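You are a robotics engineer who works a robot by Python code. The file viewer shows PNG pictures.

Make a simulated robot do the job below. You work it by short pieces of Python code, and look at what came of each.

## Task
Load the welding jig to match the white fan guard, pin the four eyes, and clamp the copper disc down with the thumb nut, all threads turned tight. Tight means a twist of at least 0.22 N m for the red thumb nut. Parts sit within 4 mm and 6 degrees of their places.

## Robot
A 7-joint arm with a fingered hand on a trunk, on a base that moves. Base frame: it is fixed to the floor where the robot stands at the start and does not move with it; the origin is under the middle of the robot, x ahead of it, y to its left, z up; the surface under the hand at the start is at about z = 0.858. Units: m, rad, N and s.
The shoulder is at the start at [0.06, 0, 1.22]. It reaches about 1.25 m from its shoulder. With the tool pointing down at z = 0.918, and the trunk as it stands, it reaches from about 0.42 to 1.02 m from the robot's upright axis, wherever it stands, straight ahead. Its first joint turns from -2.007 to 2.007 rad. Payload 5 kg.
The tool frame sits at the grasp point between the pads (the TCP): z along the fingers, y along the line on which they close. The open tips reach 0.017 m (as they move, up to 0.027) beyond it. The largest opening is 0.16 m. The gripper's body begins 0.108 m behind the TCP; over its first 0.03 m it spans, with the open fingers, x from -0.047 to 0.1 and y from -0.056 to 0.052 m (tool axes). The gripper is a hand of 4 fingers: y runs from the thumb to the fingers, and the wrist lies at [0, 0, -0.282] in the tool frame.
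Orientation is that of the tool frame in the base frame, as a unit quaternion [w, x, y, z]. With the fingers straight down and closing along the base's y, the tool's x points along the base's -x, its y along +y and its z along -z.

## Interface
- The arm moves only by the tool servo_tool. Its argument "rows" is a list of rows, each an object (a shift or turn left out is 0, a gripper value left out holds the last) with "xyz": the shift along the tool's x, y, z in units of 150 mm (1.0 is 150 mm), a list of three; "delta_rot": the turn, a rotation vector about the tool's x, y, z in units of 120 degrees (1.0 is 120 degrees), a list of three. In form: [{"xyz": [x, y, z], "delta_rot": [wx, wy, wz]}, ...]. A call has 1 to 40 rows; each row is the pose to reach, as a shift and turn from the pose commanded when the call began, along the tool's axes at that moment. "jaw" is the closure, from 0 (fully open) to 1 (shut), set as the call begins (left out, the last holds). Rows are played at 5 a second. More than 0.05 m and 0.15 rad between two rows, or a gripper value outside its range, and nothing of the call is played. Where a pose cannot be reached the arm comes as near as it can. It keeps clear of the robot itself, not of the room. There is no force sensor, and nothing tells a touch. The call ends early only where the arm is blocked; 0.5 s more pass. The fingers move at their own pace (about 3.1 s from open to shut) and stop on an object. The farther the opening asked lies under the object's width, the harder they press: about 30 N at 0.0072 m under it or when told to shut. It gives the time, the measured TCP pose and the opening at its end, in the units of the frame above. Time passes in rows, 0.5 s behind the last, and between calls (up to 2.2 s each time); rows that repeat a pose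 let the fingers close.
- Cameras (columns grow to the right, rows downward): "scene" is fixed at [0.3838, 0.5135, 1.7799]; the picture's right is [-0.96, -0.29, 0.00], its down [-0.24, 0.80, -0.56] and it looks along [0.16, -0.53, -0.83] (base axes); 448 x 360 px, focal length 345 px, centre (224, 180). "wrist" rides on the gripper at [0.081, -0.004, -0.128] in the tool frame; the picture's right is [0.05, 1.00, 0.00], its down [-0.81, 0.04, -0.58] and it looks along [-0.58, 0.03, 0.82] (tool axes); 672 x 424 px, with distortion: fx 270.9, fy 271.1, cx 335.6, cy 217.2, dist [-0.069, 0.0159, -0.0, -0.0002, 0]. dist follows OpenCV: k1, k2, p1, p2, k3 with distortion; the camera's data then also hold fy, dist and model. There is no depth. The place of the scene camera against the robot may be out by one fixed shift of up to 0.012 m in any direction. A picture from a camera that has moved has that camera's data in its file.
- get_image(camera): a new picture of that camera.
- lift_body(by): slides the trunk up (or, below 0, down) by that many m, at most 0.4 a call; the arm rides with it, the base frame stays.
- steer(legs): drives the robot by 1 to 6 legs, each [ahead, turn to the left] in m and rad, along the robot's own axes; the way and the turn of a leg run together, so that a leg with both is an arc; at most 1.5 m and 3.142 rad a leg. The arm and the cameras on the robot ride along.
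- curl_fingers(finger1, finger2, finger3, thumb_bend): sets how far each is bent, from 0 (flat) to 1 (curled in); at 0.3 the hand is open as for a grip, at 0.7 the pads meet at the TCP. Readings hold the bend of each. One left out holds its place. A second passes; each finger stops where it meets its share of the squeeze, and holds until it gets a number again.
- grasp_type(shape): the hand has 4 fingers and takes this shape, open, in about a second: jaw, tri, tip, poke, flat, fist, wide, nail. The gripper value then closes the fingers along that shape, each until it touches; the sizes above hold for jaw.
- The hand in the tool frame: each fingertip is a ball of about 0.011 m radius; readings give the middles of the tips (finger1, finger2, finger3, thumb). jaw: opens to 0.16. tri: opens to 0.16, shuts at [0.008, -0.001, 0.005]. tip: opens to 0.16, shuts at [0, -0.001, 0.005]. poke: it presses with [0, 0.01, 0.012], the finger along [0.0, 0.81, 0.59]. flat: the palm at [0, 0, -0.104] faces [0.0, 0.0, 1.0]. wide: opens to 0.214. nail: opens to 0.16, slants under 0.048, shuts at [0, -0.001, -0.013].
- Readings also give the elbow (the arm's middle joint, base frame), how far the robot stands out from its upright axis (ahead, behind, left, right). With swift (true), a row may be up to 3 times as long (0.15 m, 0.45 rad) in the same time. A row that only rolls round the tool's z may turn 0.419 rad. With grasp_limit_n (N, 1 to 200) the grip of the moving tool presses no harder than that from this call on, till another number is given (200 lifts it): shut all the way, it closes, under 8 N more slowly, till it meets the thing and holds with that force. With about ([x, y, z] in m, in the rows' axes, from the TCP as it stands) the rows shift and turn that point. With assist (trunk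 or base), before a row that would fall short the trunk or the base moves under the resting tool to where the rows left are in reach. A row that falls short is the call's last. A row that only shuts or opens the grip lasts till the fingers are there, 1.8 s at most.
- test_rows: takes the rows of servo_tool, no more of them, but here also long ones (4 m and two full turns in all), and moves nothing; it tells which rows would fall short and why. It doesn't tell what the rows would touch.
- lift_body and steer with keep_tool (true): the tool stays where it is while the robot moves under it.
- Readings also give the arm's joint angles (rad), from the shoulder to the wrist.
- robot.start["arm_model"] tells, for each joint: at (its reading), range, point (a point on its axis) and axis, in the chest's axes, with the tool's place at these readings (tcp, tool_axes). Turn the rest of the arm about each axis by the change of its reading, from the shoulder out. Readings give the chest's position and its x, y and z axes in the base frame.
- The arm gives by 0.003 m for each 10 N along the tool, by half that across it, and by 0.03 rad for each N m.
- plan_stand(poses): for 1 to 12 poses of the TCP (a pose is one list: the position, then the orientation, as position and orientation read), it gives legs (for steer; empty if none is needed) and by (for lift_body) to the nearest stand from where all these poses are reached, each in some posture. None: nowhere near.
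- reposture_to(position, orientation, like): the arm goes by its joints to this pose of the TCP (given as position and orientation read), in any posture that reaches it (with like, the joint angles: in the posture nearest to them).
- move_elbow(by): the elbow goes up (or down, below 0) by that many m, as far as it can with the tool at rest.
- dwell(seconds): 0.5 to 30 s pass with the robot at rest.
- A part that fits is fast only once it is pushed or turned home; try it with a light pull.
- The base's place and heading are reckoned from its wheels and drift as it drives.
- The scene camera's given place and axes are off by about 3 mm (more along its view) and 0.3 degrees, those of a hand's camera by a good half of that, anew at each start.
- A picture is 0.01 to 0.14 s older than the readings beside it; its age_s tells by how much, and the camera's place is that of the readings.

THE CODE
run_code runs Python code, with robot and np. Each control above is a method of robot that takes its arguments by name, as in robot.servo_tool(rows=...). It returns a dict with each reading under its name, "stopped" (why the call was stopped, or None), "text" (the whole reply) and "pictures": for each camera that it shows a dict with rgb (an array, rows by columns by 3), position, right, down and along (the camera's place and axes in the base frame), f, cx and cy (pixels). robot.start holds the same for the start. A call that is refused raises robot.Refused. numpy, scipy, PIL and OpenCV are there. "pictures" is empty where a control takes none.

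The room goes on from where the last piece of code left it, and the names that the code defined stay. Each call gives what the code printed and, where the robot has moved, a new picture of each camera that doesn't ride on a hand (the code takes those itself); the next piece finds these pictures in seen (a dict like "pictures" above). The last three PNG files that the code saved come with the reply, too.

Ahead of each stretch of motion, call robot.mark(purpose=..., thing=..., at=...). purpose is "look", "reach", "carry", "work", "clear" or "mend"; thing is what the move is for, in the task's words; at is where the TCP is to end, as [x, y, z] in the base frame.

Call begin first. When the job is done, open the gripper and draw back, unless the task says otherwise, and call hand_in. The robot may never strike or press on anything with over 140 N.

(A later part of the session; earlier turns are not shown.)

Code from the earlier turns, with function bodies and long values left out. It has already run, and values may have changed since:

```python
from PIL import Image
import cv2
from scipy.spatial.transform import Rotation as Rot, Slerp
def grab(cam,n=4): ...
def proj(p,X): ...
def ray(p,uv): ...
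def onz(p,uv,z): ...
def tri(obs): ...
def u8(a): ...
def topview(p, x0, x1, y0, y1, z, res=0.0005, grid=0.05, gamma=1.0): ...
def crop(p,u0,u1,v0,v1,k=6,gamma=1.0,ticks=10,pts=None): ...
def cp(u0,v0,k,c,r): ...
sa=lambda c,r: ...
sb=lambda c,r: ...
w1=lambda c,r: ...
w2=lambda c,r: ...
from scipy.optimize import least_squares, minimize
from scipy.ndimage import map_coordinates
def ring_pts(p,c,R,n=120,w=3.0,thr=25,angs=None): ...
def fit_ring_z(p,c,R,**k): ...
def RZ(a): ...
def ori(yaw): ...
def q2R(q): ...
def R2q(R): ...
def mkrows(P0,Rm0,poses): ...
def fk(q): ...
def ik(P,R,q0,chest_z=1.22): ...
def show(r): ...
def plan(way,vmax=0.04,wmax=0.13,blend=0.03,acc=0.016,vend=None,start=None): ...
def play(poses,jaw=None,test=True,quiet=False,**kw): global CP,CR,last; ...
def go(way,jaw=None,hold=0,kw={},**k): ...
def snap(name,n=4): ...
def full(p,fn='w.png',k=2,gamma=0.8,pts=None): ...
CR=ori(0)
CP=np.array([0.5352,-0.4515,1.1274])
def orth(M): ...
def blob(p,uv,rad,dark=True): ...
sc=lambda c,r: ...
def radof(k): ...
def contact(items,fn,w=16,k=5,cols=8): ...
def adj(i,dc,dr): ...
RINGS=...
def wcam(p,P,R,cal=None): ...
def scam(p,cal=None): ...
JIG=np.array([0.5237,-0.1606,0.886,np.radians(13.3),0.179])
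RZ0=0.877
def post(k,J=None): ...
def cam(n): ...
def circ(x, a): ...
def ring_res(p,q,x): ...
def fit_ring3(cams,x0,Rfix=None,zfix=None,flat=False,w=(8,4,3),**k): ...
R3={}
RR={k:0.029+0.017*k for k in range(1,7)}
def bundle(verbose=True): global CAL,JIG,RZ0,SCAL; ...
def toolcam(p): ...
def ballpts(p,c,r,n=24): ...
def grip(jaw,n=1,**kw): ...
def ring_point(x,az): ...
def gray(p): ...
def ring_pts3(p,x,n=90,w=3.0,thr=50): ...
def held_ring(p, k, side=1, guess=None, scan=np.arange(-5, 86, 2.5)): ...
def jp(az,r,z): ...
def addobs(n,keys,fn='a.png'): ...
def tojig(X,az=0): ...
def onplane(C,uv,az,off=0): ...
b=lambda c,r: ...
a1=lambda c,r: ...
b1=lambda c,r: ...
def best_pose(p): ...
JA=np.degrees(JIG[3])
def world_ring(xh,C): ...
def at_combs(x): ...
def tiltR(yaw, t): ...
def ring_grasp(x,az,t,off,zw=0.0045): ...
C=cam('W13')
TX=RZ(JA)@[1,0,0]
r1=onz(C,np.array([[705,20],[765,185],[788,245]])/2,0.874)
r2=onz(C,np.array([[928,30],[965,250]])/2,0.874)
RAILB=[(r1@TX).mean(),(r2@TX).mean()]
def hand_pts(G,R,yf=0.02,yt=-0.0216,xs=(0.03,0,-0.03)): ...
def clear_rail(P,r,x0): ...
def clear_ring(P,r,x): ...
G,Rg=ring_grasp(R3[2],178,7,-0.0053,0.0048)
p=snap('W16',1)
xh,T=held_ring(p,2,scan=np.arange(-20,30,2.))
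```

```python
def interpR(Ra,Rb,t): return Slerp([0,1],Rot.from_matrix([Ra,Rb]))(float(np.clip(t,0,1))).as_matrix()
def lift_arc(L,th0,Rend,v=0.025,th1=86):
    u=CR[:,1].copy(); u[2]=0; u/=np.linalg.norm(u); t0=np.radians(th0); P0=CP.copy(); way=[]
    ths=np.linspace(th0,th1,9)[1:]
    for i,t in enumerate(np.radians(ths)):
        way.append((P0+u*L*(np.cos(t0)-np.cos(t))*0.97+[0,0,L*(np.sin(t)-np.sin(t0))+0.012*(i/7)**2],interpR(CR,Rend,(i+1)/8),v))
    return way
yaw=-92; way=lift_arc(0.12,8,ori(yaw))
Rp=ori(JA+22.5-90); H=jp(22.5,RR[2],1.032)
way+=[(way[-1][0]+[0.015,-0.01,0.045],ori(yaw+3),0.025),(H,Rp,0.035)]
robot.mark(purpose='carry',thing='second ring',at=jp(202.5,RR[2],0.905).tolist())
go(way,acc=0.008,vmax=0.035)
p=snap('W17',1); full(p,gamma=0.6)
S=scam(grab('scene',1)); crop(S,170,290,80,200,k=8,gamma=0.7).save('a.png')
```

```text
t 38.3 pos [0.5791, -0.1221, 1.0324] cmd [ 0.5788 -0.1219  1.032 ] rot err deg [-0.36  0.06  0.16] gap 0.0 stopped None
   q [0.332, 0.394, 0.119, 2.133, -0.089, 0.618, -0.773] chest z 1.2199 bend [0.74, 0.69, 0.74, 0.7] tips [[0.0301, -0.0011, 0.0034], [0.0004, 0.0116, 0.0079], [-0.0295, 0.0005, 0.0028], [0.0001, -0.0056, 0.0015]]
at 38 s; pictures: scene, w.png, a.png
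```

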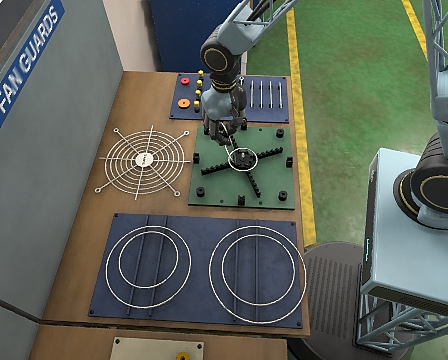

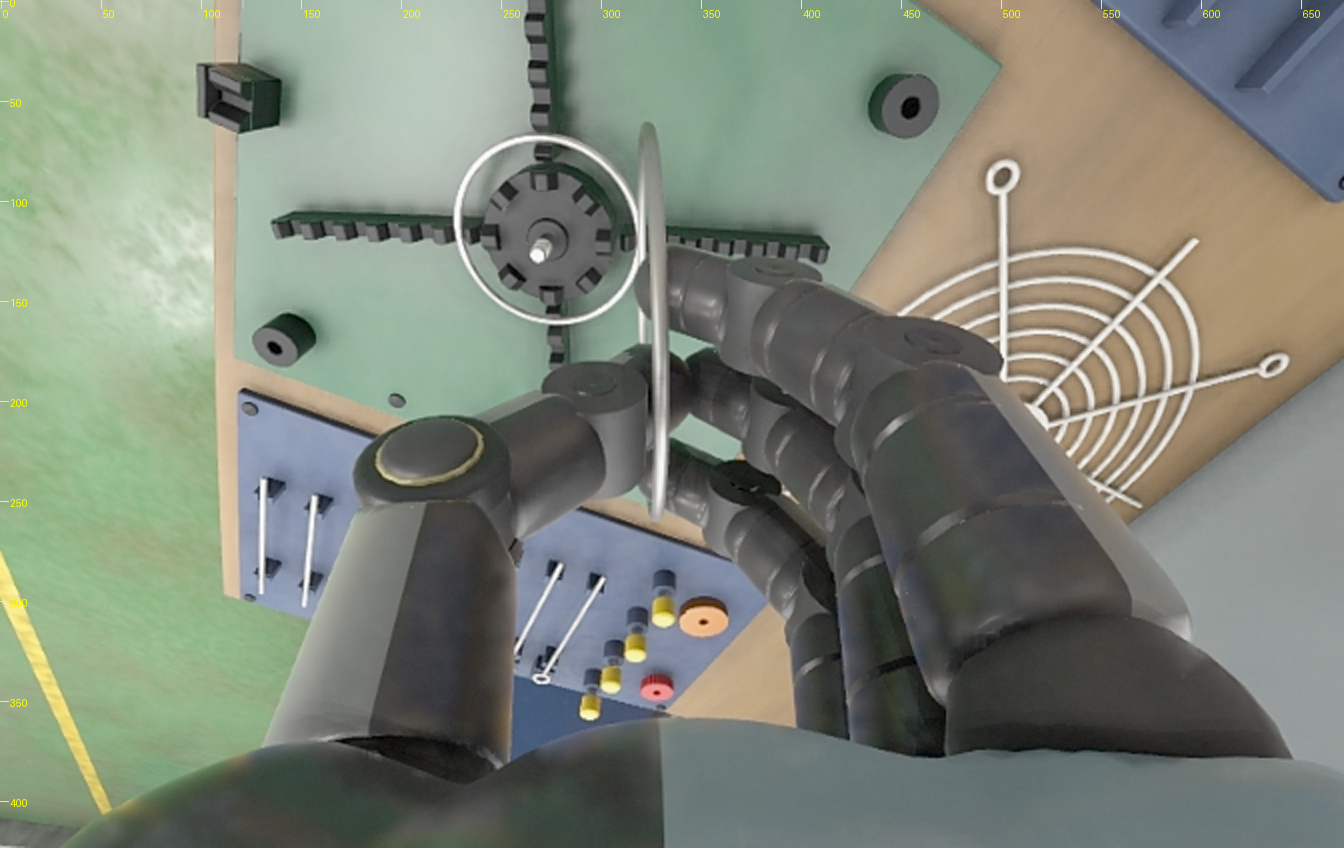

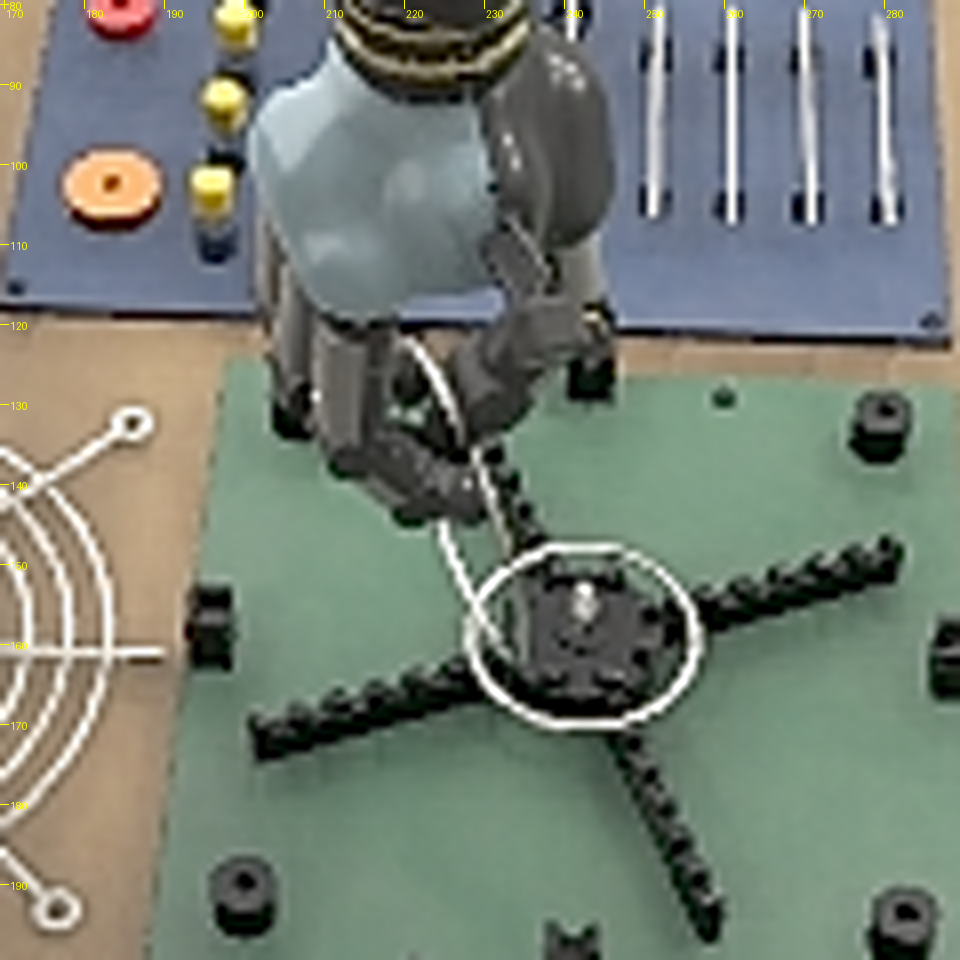

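```python
def circg(c,R,Rm,a): return c+R*(np.stack([np.cos(a),np.sin(a),0*a],-1)@Rm.T)
def hang_model(y,C,R,a):
    # y: top point in tool (x,y,z), swing, yaw
    u=C['R'][:,1].copy(); u[2]=0; u/=np.linalg.norm(u); u=RZ(np.degrees(y[4]))@u; t=np.cross(u,[0,0,1.])
    dn=-np.cos(y[3])*np.array([0,0,1.])+np.sin(y[3])*u; top=C['P']+C['R']@y[:3]
    return top+R*dn+R*(np.cos(a)[:,None]*dn+np.sin(a)[:,None]*t)
def fit_hang_pts(obs,C,R):
    a=np.linspace(0,2*np.pi,3000)
    def f(y):
        P=hang_model(y,C,R,a); r=[]
        for Cc,q,sg in obs:
            uv=proj(Cc,P); r+=[np.linalg.norm(uv-x,axis=1).min()/sg for x in q]
        return np.r_[r,y[3]/0.03,y[4]/0.08,y[0]/0.004]
    r=least_squares(f,[0,-0.003,-0.016,0,0],x_scale=1e-3,diff_step=None,method='trf',jac='3-point'); return r.x,r.fun
C=cam('W17')
qw=np.array([[648,130],[655,180],[658,250],[659,330],[660,400],[660,460],[656,513],[641,170],[641,230],[643,320]])/2-.25
qs=np.array([cp(170,80,8,*u) for u in [(410,342),(440,380),(485,475),(505,540),(445,530),(470,595),(497,640)]])
y,res=fit_hang_pts([(C,qw,0.5),(S,qs,0.5)],C,RR[2]); print(y.round(4),res.round(1))
P=hang_model(y,C,RR[2],np.linspace(0,6.28,60)); print('bottom in jig frame',tojig(P[0],22.5),'TCP',tojig(C['P'],22.5))
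crop(C,280,380,50,275,k=5,gamma=0.6,pts=proj(C,P)).save('a.png'); crop(S,200,260,110,180,k=12,gamma=0.7,pts=proj(S,P)).save('b.png')
```

```text
[ 0.0013 -0.0062 -0.0243 -0.0042  0.0699] [ 0.9  1.8  1.6  0.4  0.4  0.6  1.3  1.1  0.5  0.5  2.1  2.8  2.5  2.3
  5.2  4.   2.8 -0.1  0.9  0.3]
bottom in jig frame [0.0559 0.0016 0.9307] TCP [6.2500e-02 2.0000e-04 1.0324e+00]
at 38 s; pictures: a.png, b.png
```

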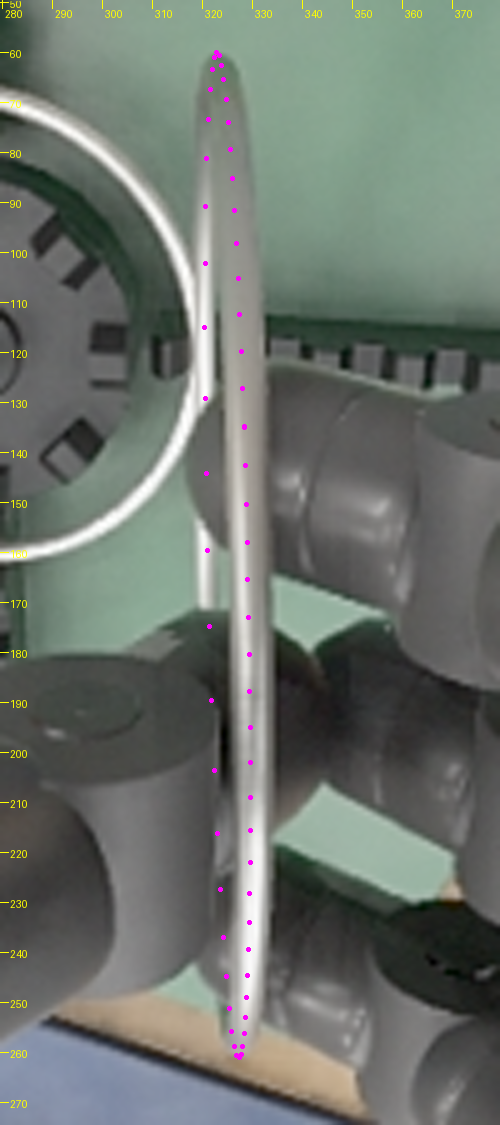

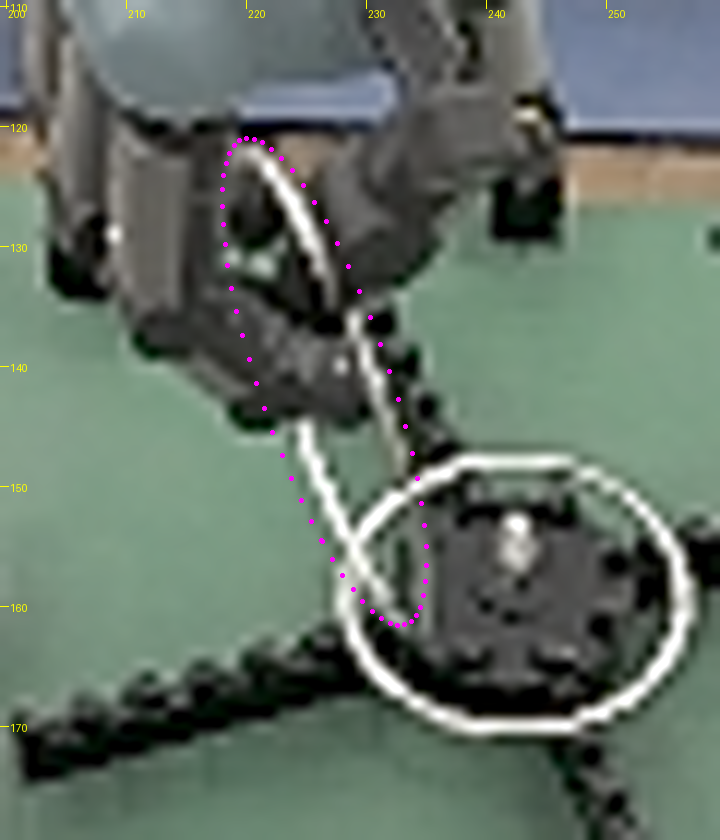

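```python
def fit_hang_pts(obs,C,R):
    a=np.linspace(0,2*np.pi,1500)
    def f(y):
        P=hang_model(y,C,R,a); r=[]
        for Cc,q,sg in obs:
            uv=proj(Cc,P); A=uv[:-1]; D=uv[1:]-A
            for x in q:
                t=np.clip(((x-A)*D).sum(1)/np.maximum((D*D).sum(1),1e-12),0,1); r.append(np.linalg.norm(A+t[:,None]*D-x,axis=1).min()/sg)
        return np.r_[r,y[3]/0.03,y[4]/0.08,y[0]/0.004]
    rs=[least_squares(f,[0,-0.003,-0.018,0,w],x_scale=1e-3) for w in (-0.08,0,0.08)]; r=min(rs,key=lambda r:r.cost); return r.x,r.fun
y,res=fit_hang_pts([(C,qw,0.5),(S,qs,0.5)],C,RR[2]); print(y.round(4),res.round(1))
P=hang_model(y,C,RR[2],np.linspace(0,6.28,60)); print('bottom in jig frame',tojig(P[0],22.5),'TCP',tojig(C['P'],22.5))
crop(C,280,380,50,275,k=5,gamma=0.6,pts=proj(C,P)).save('a.png'); crop(S,200,260,110,180,k=12,gamma=0.7,pts=proj(S,P)).save('b.png')
```

```text
[ 0.0017 -0.0031 -0.0209 -0.0848  0.0341] [ 1.3  1.2  0.8  0.4  0.3  0.2  0.4  0.5  0.1  0.9  0.3  0.   0.5  0.
  1.   0.3  0.5 -2.8  0.4  0.4]
bottom in jig frame [0.0489 0.0016 0.9278] TCP [6.2500e-02 2.0000e-04 1.0324e+00]
at 38 s; pictures: a.png, b.png
```

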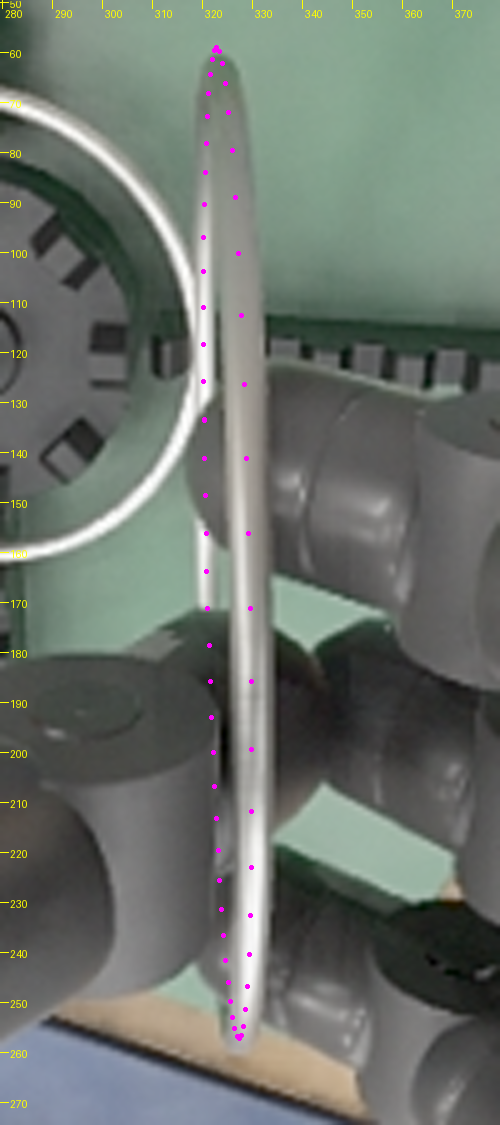

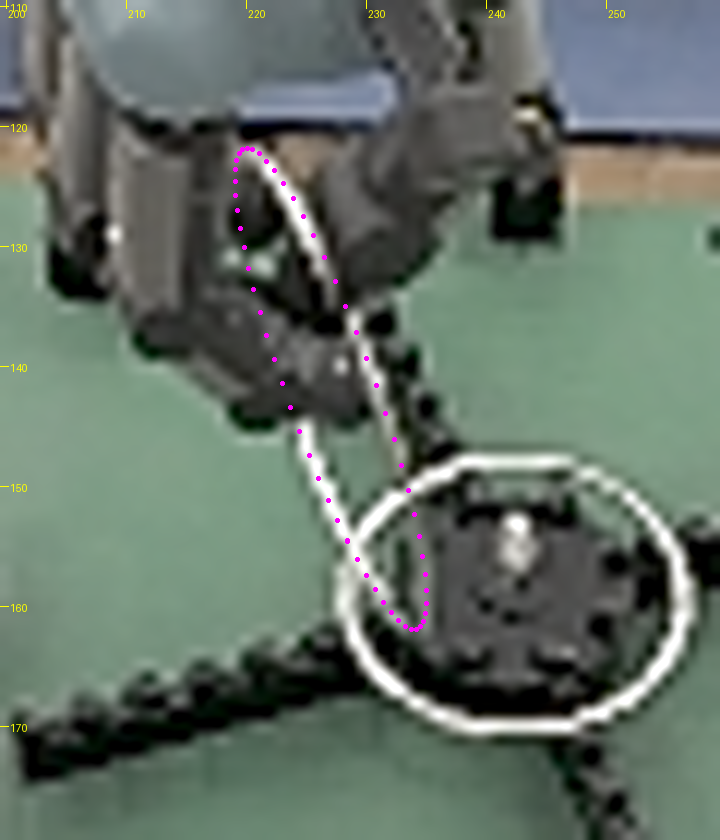

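```python
ims=[]
for i in range(5):
    r=robot.get_image(camera='wrist'); ims.append(r['pictures']['wrist']['rgb'][50:275,290:370]); print(r['text'][:80],r['taken'])
Image.fromarray(np.hstack(ims)).resize((1200,675),Image.BICUBIC).save('a.png')
```

```text
taken 
taken 
taken 
taken 
taken
at 38 s; pictures: a.png
```

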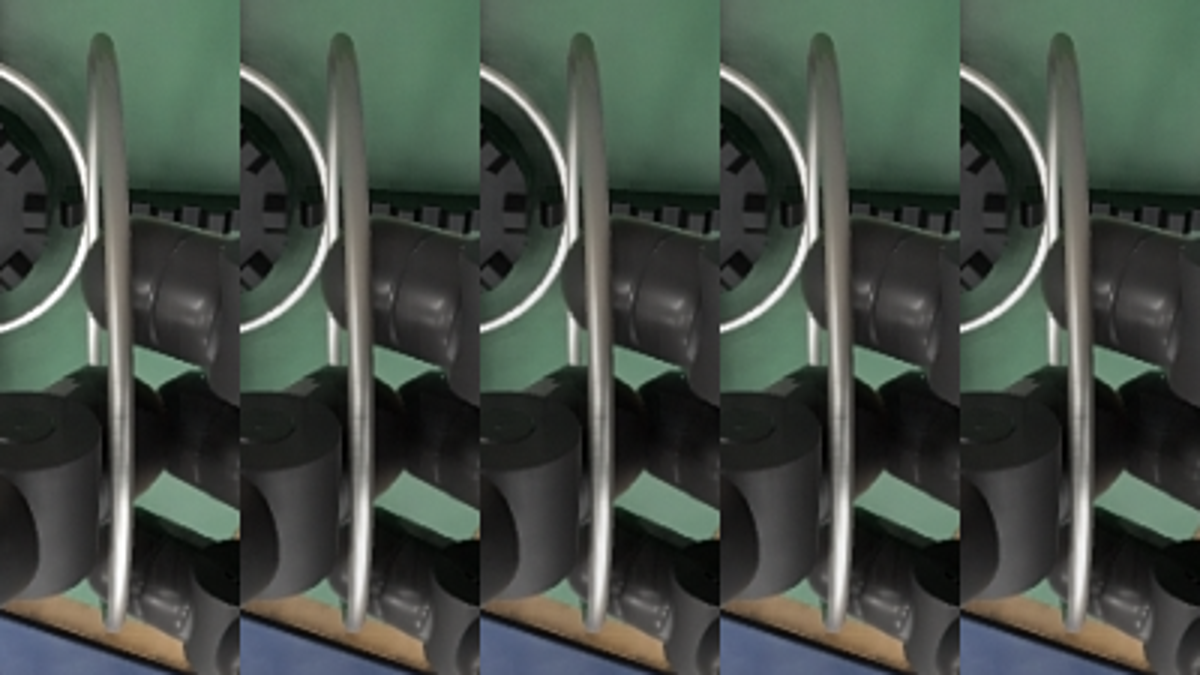

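```python
def jf(az,r,lat,z): return np.array([JIG[0],JIG[1],0])+RZ(JA+az)@[r,lat,z]
SEAT=0.8818
def lay_pose(k,az,th,lat=0,wtop=(-0.003,-0.022),wlow=(0.0,-0.014)):
    t=np.radians(th); s=np.sin(t)**2; wy=wlow[0]+(wtop[0]-wlow[0])*s; wz=wlow[1]+(wtop[1]-wlow[1])*s
    return jf(az,RR[k]-2*RR[k]*np.cos(t)-wy,lat,SEAT+2*RR[k]*np.sin(t)+wz)
d=np.array([RR[2],0,SEAT])-tojig(P[0],22.5); T1=CP+RZ(JA+22.5)@d; print(tojig(T1,22.5),tojig(lay_pose(2,22.5,94.9),22.5))
go([(T1+[0,0,0.018],Rp,0.012),(T1,Rp,0.007)],acc=0.005,blend=0.012)
p=snap('W18',1); C=cam('W18'); crop(C,220,420,30,280,k=4,gamma=0.6,pts=proj(C,jp(22.5,RR[2],SEAT))).save('a.png')
```

```text
[ 0.0771 -0.0016  0.986 ] [0.0767 0.     0.9854]
t 40.5 pos [0.5915, -0.1158, 0.985] cmd [ 0.5912 -0.115   0.986 ] rot err deg [-0.41 -0.05  0.16] gap 0.0 stopped None
   q [0.302, 0.487, 0.106, 2.121, -0.108, 0.538, -0.738] chest z 1.22 bend [0.74, 0.69, 0.73, 0.7] tips [[0.0301, -0.0002, 0.0027], [0.0004, 0.0116, 0.0079], [-0.0298, 0.0007, 0.0037], [0.0004, -0.0056, 0.0026]]
at 41 s; pictures: scene, a.png
```

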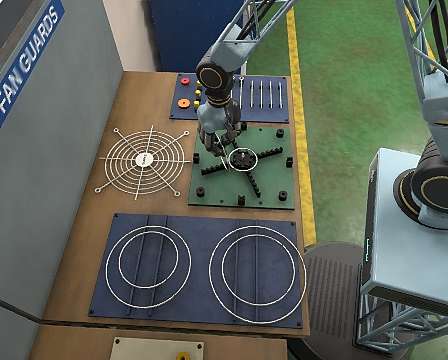

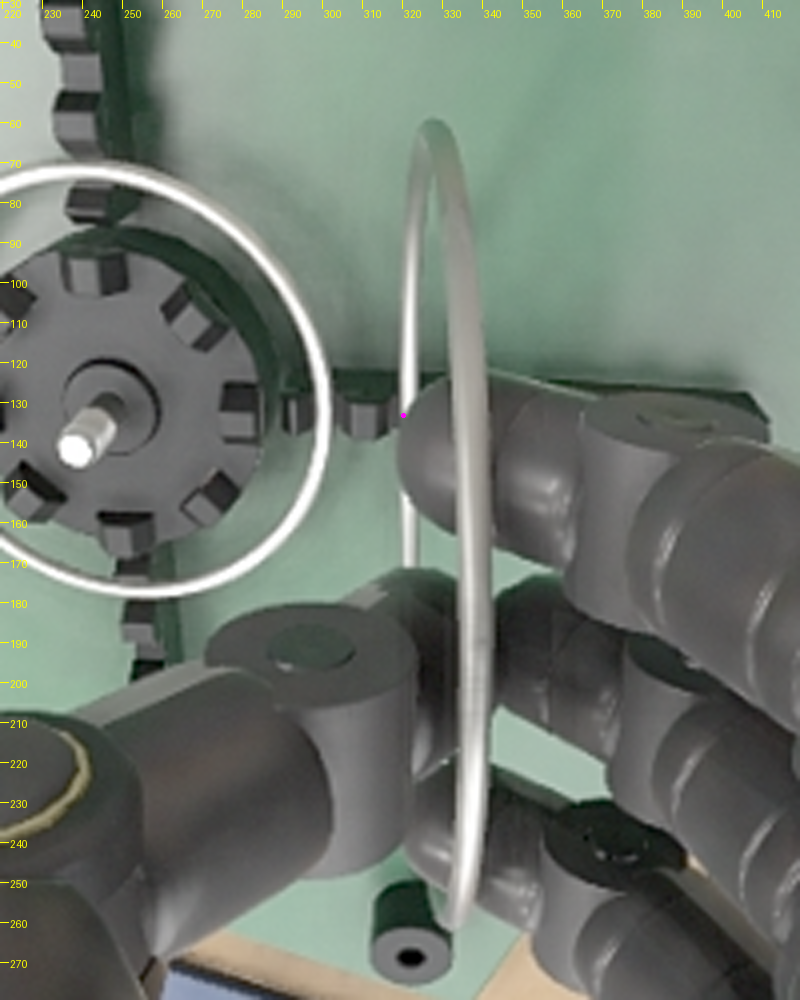

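```python
go([(lay_pose(2,22.5,th,lat=-0.001),Rp) for th in np.linspace(88,26,10)],vmax=0.022,acc=0.008)
p=snap('W19',1); C=cam('W19'); xh,T=held_ring(p,2,scan=np.arange(10,40,2.)) if False else (None,None)
def fit_leaning(C,k,az,ths,lats=np.arange(-0.012,0.0121,0.003)):
    best=None; a=np.linspace(0,2*np.pi,300); lum=C['rgb'].min(2)
    for th in ths:
        for lat in lats:
            t=np.radians(th); ax=RZ(JA+az)@[0,1,0]*t
            x=np.r_[jf(az,RR[k]-RR[k]*np.cos(t),lat,SEAT+RR[k]*np.sin(t)),RR[k],ax[:2]]
            uv=proj(C,circ(x,a)); s=np.clip(map_coordinates(lum,[uv[:,1],uv[:,0]],order=1,cval=60),130,220).mean()
            if best is None or s>best[0]: best=(s,x)
    x=fit_ring3([C],best[1],Rfix=RR[k],w=(5,4,3,3))
    P=circ(x,np.linspace(0,2*np.pi,1440)); Q=np.array([RZ(-JA-az)@(X-[JIG[0],JIG[1],0]) for X in P])
    print('  centre',tojig(x[:3],az),'low',Q[Q[:,2].argmin()].round(4),'high',Q[Q[:,2].argmax()].round(4),'high in tool',(C['R'].T@(P[Q[:,2].argmax()]-C['P'])).round(4)); print('  combs',at_combs(x))
    return x
x=fit_leaning(C,2,22.5,np.arange(18,34,1.))
full(C,gamma=0.6,pts=proj(C,circ(x,np.linspace(0,6.28,30))))
```

```text
t 45.5 pos [0.4884, -0.188, 0.9217] cmd [ 0.4878 -0.1883  0.9215] rot err deg [0.21 0.15 0.16] gap 0.0 stopped None
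   q [0.492, 0.529, 0.086, 2.309, -0.136, 0.311, -0.911] chest z 1.22 bend [0.73, 0.69, 0.73, 0.7] tips [[0.0296, 0.0007, 0.0046], [-0.0002, 0.0118, 0.0077], [-0.0294, 0.0029, 0.0047], [0.0004, -0.0056, 0.0026]]
ring [ 0.5325 -0.1555  0.9135  0.063 ] tilt deg [-15.1  21.6] n [30] res px 0.09
  centre [ 5.800e-03 -3.000e-04  9.135e-01] low [ 6.220e-02 -8.000e-04  8.855e-01] high [-5.070e-02  4.000e-04  9.415e-01] high in tool [ 0.0012 -0.0012 -0.02  ]
  combs {22.5: (-0.8, 4.2), 112.5: (-0.6, 35.4), -157.5: (-12.3, 60.2), -67.5: (-0.0, 34.8)}
at 46 s; pictures: scene, w.png
```

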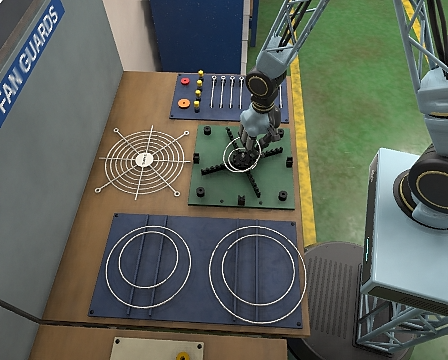

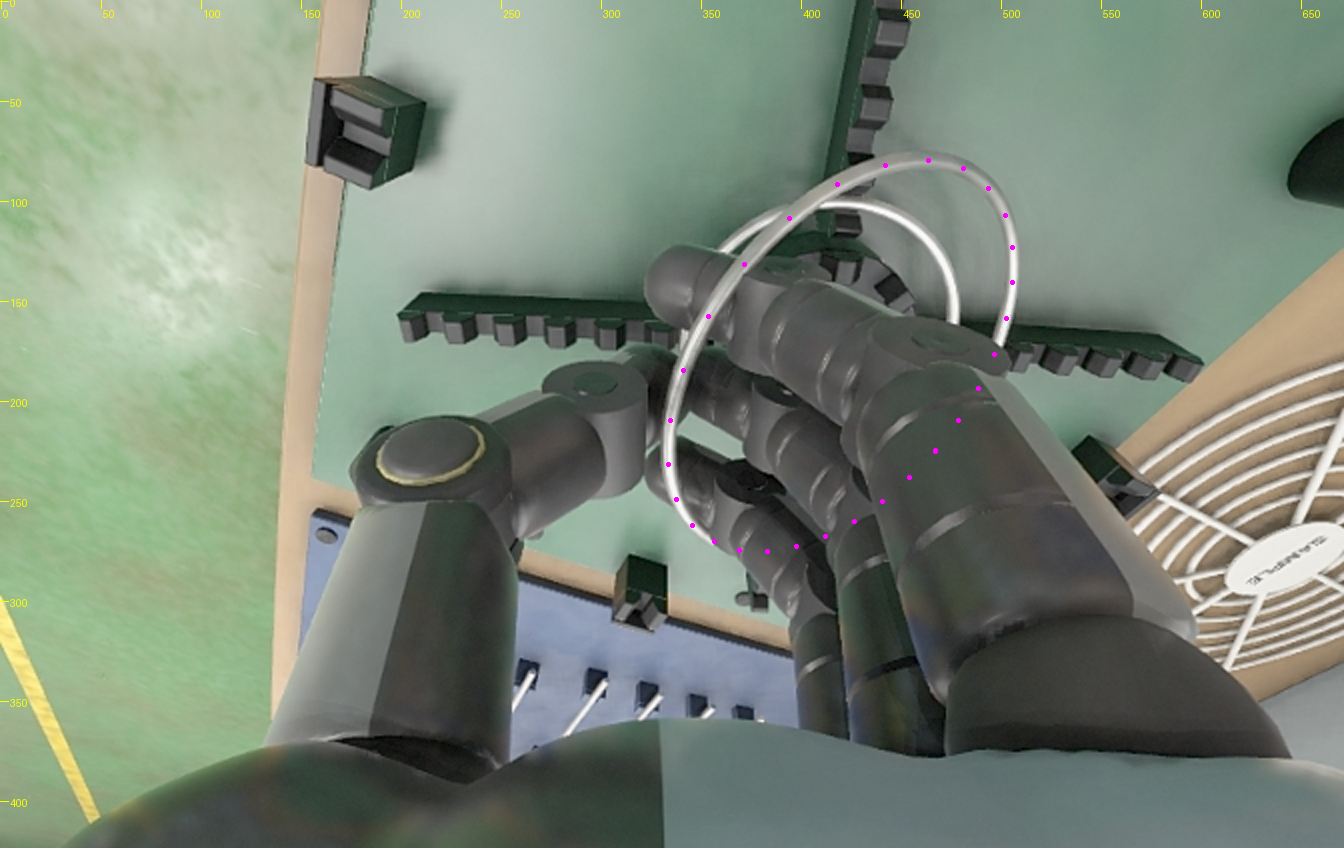

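```python
F1=jf(22.5,-0.0538,-0.0005,0.9100)
go([(F1,Rp,0.008)],acc=0.006,vend=0.003)
robot.mark(purpose='clear',thing='second ring',at=(F1+[0,0,0.04]).tolist())
F2=jf(22.5,-0.0562,-0.0005,0.9100)
ps=[(F1+(F2-F1)*t,Rp) for t in (0.25,0.5,0.75,1,1)]+plan([(F2+[0,0,0.04],Rp)],start=(F2,Rp))
play(ps,jaw=1-0.022/0.16)
p=snap('W20',1); C=cam('W20')
x=fit_ring3([C],np.r_[JIG[:2],SEAT,RR[2],0,0],Rfix=RR[2],w=(4,3)); print(at_combs(x))
full(p,gamma=0.6)
```

```text
t 47.1 pos [0.4845, -0.191, 0.9105] cmd [ 0.4841 -0.1903  0.91  ] rot err deg [0.21 0.15 0.16] gap 0.0 stopped None
   q [0.492, 0.552, 0.079, 2.313, -0.141, 0.284, -0.913] chest z 1.22 bend [0.73, 0.69, 0.73, 0.7] tips [[0.0296, 0.0007, 0.0046], [-0.0002, 0.0118, 0.0077], [-0.0304, 0.0018, 0.0044], [0.0004, -0.0056, 0.0026]]
t 49.8 pos [0.4833, -0.192, 0.9507] cmd [ 0.4822 -0.1917  0.95  ] rot err deg [0.05 0.1  0.16] gap 0.021 stopped None
   q [0.52, 0.464, 0.106, 2.318, -0.129, 0.367, -0.929] chest z 1.2199 bend [0.64, 0.65, 0.65, 0.65] tips [[0.0296, 0.0219, 0.007], [-0.0003, 0.0205, 0.0056], [-0.0299, 0.0205, 0.0059], [-0.0004, -0.024, 0.0041]]
ring [ 0.5284 -0.1585  0.8821  0.063 ] tilt deg [ 0.1 -0.2] n [62] res px 0.06
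{22.5: (0.7, 1.0), 112.5: (-0.4, 0.8), -157.5: (-0.7, 0.6), -67.5: (0.4, 0.8)}
at 50 s; pictures: scene, w.png
```

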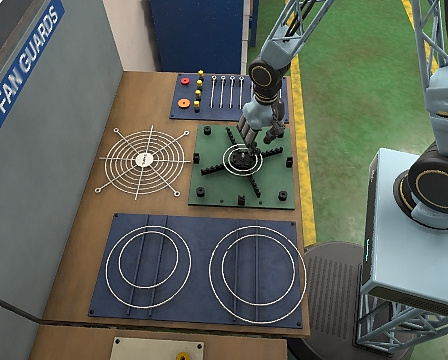

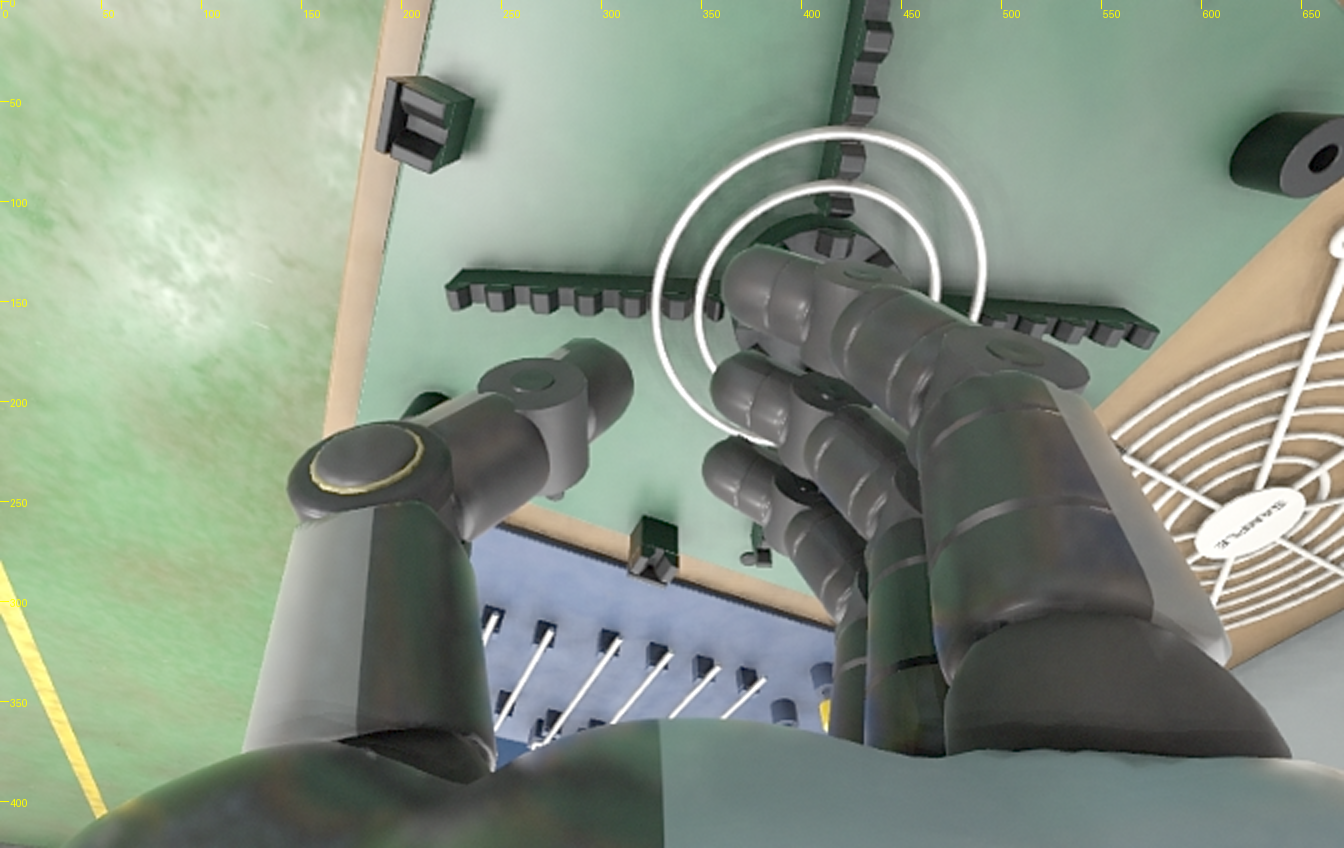

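```python
S=scam(grab('scene',4))
R3[3]=fit_ring3([S],np.r_[RINGS[3][:2],RZ0,RR[3],0,0],Rfix=RR[3],zfix=RZ0,flat=True)
R3[5]=fit_ring3([S],np.r_[RINGS[5][0]-0.003,RINGS[5][1]+0.013,RZ0,RR[5],0,0],Rfix=RR[5],zfix=RZ0,flat=True,w=(3,3,3,3))
G,Rg=ring_grasp(R3[3],193,0,-0.004,0.0007); print(G)
robot.mark(purpose='reach',thing='third ring',at=G.tolist())
go([(G+[0,-0.02,0.05],Rg)],vmax=0.04)
p=snap('W21',2); C=cam('W21'); full(p)
for k in (3,5): R3[k]=fit_ring3([C],R3[k],Rfix=RR[k],flat=True,w=(6,3))
G,Rg=ring_grasp(R3[3],193,0,-0.004,0.0007); P,r=hand_pts(G,Rg,0.021,-0.024)
RAILA=[R3[3][:3]@TX-0.027,R3[3][:3]@TX+0.027]
print(G,np.round([clear_rail(P,r,RAILA[0]),clear_ring(P,r,R3[3]),clear_ring(P,r,R3[5]),(P[:,2]-r).min()-0.858],4))
```

```text
ring [0.6916 0.2395 0.8759 0.08  ] tilt deg [0. 0.] n [88] res px 0.08
ring [0.6851 0.2545 0.8759 0.114 ] tilt deg [0. 0.] n [88] res px 0.09
[0.61752882 0.22242452 0.87661981]
t 52.9 pos [0.6178, 0.2036, 0.9276] cmd [0.6175 0.2024 0.9266] rot err deg [-0.3  -0.2  -0.18] gap 0.0211 stopped None
   q [-0.389, 0.646, -0.047, 1.998, 0.052, 0.497, 0.082] chest z 1.2199 bend [0.64, 0.65, 0.65, 0.65] tips [[0.0296, 0.0219, 0.007], [-0.0003, 0.0205, 0.0056], [-0.0299, 0.0205, 0.0059], [-0.0004, -0.024, 0.0041]]
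ring [0.6914 0.2394 0.8761 0.08  ] tilt deg [-0. -0.] n [49] res px 0.05
ring [0.6849 0.2544 0.876  0.114 ] tilt deg [0. 0.] n [28] res px 0.08
[0.61734222 0.22227507 0.87676276] [ 0.0023  0.0058 -0.0037  0.0015]
at 53 s; pictures: scene, w.png
```

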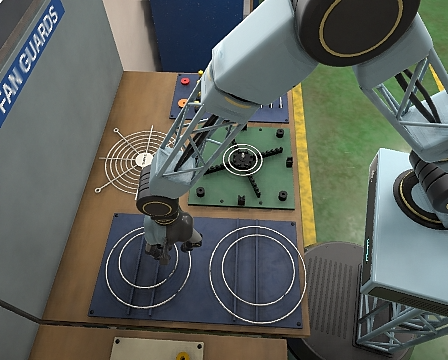

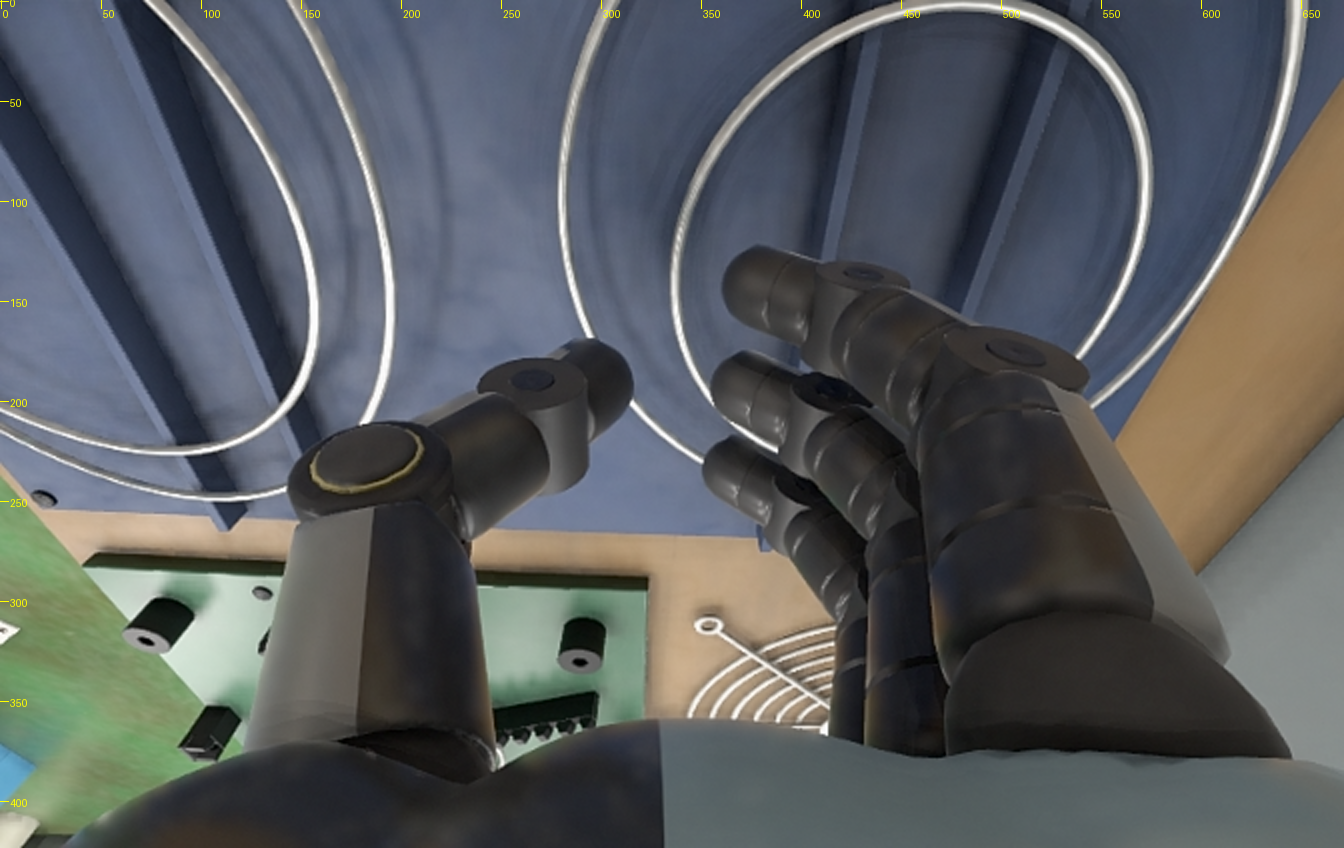

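```python
def hand_pts(G,R,yf=0.02,yt=-0.0216,xs=(0.03,0,-0.03)):
    out=[]
    for x in xs:
        a=np.array([x,yf,0.0068]); b_=a+[0,0.0187,-0.0165]; c_=b_+[0,0.018,-0.037]
        out+=[(a+(b_-a)*t,0.0105+0.001*t) for t in np.linspace(0,1,6)]+[(b_+(c_-b_)*t,0.0115) for t in (.25,.5)]
    a=np.array([0,yt,0.004]); b_=a+[0,-0.010,-0.022]
    out+=[(a+(b_-a)*t,0.0125+0.001*t) for t in np.linspace(0,1,6)]
    return np.array([G+R@p for p,_ in out]),np.array([r for _,r in out])
G,Rg=ring_grasp(R3[3],193,0,-0.0045,0.0007); P,r=hand_pts(G,Rg,0.018,-0.021)
print(G,np.round([clear_rail(P,r,RAILA[0]),clear_ring(P,r,R3[3]),clear_ring(P,r,R3[5]),(P[:,2]-r).min()-0.858],4))
go([(G+[0,0,0.024],Rg,0.02),(G,Rg,0.01)],blend=0.01,jaw=1-0.016/0.16)
grip(1.0,n=2,grasp_limit_n=12)
p=snap('W22',1); full(p,'b.png'); xh,T=held_ring(p,3,scan=np.arange(-20,20,2.))
```

```text
[0.6178294  0.22238755 0.87676276] [0.0037 0.0023 0.0012 0.0015]
t 54.4 pos [0.617, 0.2222, 0.8778] cmd [0.6178 0.2224 0.8768] rot err deg [-0.14 -0.18 -0.18] gap 0.0161 stopped None
   q [-0.414, 0.738, -0.04, 1.972, 0.059, 0.429, 0.106] chest z 1.22 bend [0.66, 0.66, 0.66, 0.66] tips [[0.0298, 0.0189, 0.0062], [0.0007, 0.0189, 0.006], [-0.0303, 0.0195, 0.0058], [0.0006, -0.0197, 0.0039]]
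t 55.8 pos [0.6173, 0.2224, 0.8774] cmd [0.6178 0.2224 0.8768] rot err deg [-0.14 -0.18 -0.18] gap 0.0043 stopped None
   q [-0.414, 0.74, -0.04, 1.972, 0.059, 0.428, 0.106] chest z 1.2199 bend [0.71, 0.71, 0.71, 0.69] tips [[0.03, 0.0083, 0.0037], [0.0005, 0.0078, 0.0046], [-0.0302, 0.0074, 0.0055], [-0.0005, -0.0118, 0.0027]]
ring [0.0007 0.0774 0.0011 0.08  ] tilt deg [-5.  -0.2] n [48] res px 0.08
  pinch point (z up) [-0.0001 -0.0023  0.0081]
at 56 s; pictures: scene, b.png
```

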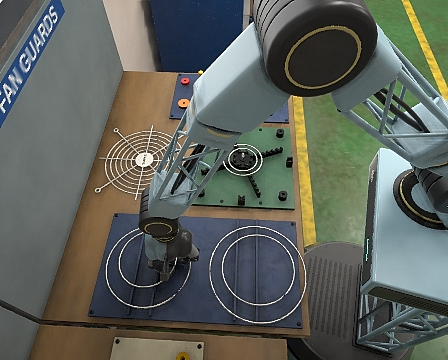

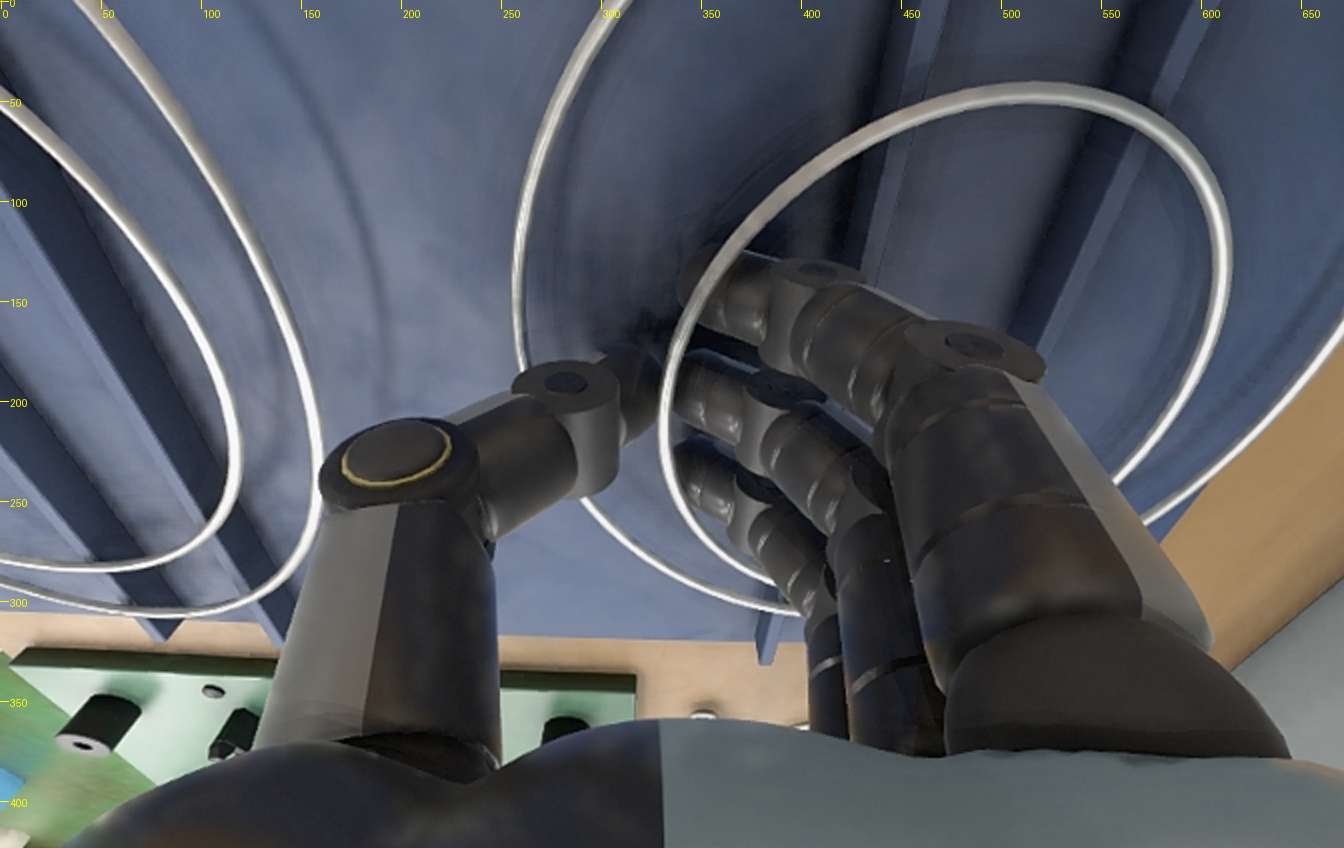

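```python
def lift_way(k,pivot,u,Rend,th0,wtop=(-0.003,-0.018),wlow=(-0.002,-0.009),v=0.028):
    way=[]; ths=np.linspace(th0,90,10)[1:]; Ra=CR.copy()
    for i,th in enumerate(ths):
        t=np.radians(th); s=np.sin(t)**2; wy=wlow[0]+(wtop[0]-wlow[0])*s; wz=wlow[1]+(wtop[1]-wlow[1])*s
        way.append((pivot+u*(-2*RR[k]*np.cos(t)-wy-0.002*s)+[0,0,2*RR[k]*np.sin(t)+wz+0.004*s**4],interpR(Ra,Rend,(i+1)/9),v))
    return way
def hang_len(k): rc=RR[k]-0.0125; return RR[k]+np.sqrt(rc*rc-0.03**2)+0.004
def fit_hang(C,k,S=None,fn='a.png'):
    R=RR[k]; a=np.linspace(-np.pi,np.pi,240,endpoint=False); z0=hang_len(k)-2*R
    rgb=C['rgb']; g=np.clip((rgb[...,0]-0.72*np.maximum(rgb[...,1],rgb[...,2])-12)/25,0,1)*np.clip((rgb[...,0]-75)/35,0,1)
    gs={s:cv2.GaussianBlur(g,(0,0),s) for s in (1.5,3)}
    if S is not None: l=np.clip((S['rgb'].min(2)-110)/80,0,1); ls={1.5:cv2.GaussianBlur(l,(0,0),0.7),3:cv2.GaussianBlur(l,(0,0),1.2)}
    def sc(y,s):
        P=hang_model(y,C,R,a); uv=proj(C,P); v=map_coordinates(gs[s],[uv[:,1],uv[:,0]],order=1,cval=0.3).mean()
        if S is not None: uv=proj(S,P); v+=0.7*map_coordinates(ls[s],[uv[:,1],uv[:,0]],order=1).mean()
        return -v+0.003*((y[0]/0.003)**2+((y[2]-z0)/0.003)**2+(y[3]/0.15)**2+(y[4]/0.15)**2)
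    c=sorted([(sc(y,3),y) for y in [[0,yy,z0,sw,yw] for yy in np.arange(-0.008,0.0121,0.002) for sw in np.arange(-0.14,0.141,0.02) for yw in (-0.12,-0.06,0,0.06,0.12)]],key=lambda e:e[0])[:6]
    s0=np.array([.001,.001,.001,.01,.02]); rs=[minimize(lambda x:sc(x*s0,1.5),np.array(y)/s0,method='Powell') for _,y in c]; r=min(rs,key=lambda r:r.fun); y=r.x*s0
    P=hang_model(y,C,R,np.linspace(0,6.28,50)); print('hang',y.round(4),'score',round(r.fun,3),'z0',round(z0,4))
    I=crop(C,260,400,0,320,k=3,gamma=0.6,pts=proj(C,P),ticks=20)
    if S is not None:
        c0=proj(S,P).mean(0).astype(int); J=crop(S,c0[0]-40,c0[0]+40,max(c0[1]-55,0),c0[1]+55,k=8,gamma=0.7,pts=proj(S,P)); K=Image.new('RGB',(I.width+J.width,max(I.height,J.height))); K.paste(I,(0,0)); K.paste(J,(I.width,0)); I=K
    I.save(fn); return y,P[0]
k=3; u=CR[:,1].copy(); piv=R3[3][:3]+u*(RR[3]+0.002); piv[2]=0.860
way=lift_way(3,piv,u,CR,9)
Rp=ori(JA+22.5-90); H=jp(22.5,RR[k]+0.006,SEAT+hang_len(k)+0.028)
top=way[-1][0]; way+=[(np.r_[top[:2]+[-0.003,-0.004],top[2]+0.04],CR,0.02),(np.r_[top[:2]+[-0.03,-0.06],H[2]+0.006],interpR(CR,Rp,0.15),0.03),(H,Rp,0.035)]
robot.mark(purpose='carry',thing='third ring',at=jp(202.5,RR[k],0.907).tolist())
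go(way,acc=0.007,vmax=0.035)
p=snap('W23',1); C=cam('W23'); S=scam(grab('scene',1)); y,B=fit_hang(C,k,S); print('bottom',tojig(B,22.5))
```

```text
t 61.8 pos [0.5965, -0.1094, 1.0543] cmd [ 0.5975 -0.1085  1.0543] rot err deg [-0.31  0.16  0.  ] gap 0.0001 stopped None
   q [0.183, 0.38, -0.017, 2.082, 0.002, 0.681, -0.822] chest z 1.2195 bend [0.74, 0.7, 0.74, 0.71] tips [[0.0295, 0.0012, 0.0045], [-0.0006, 0.0105, 0.0066], [-0.0293, -0.0003, 0.0036], [0.0001, -0.0083, 0.0021]]
hang [-0.0032 -0.0035 -0.0108 -0.0055  0.0181] score -0.893 z0 -0.0155
bottom [ 0.0806 -0.003   0.9051]
at 62 s; pictures: scene, a.png
```

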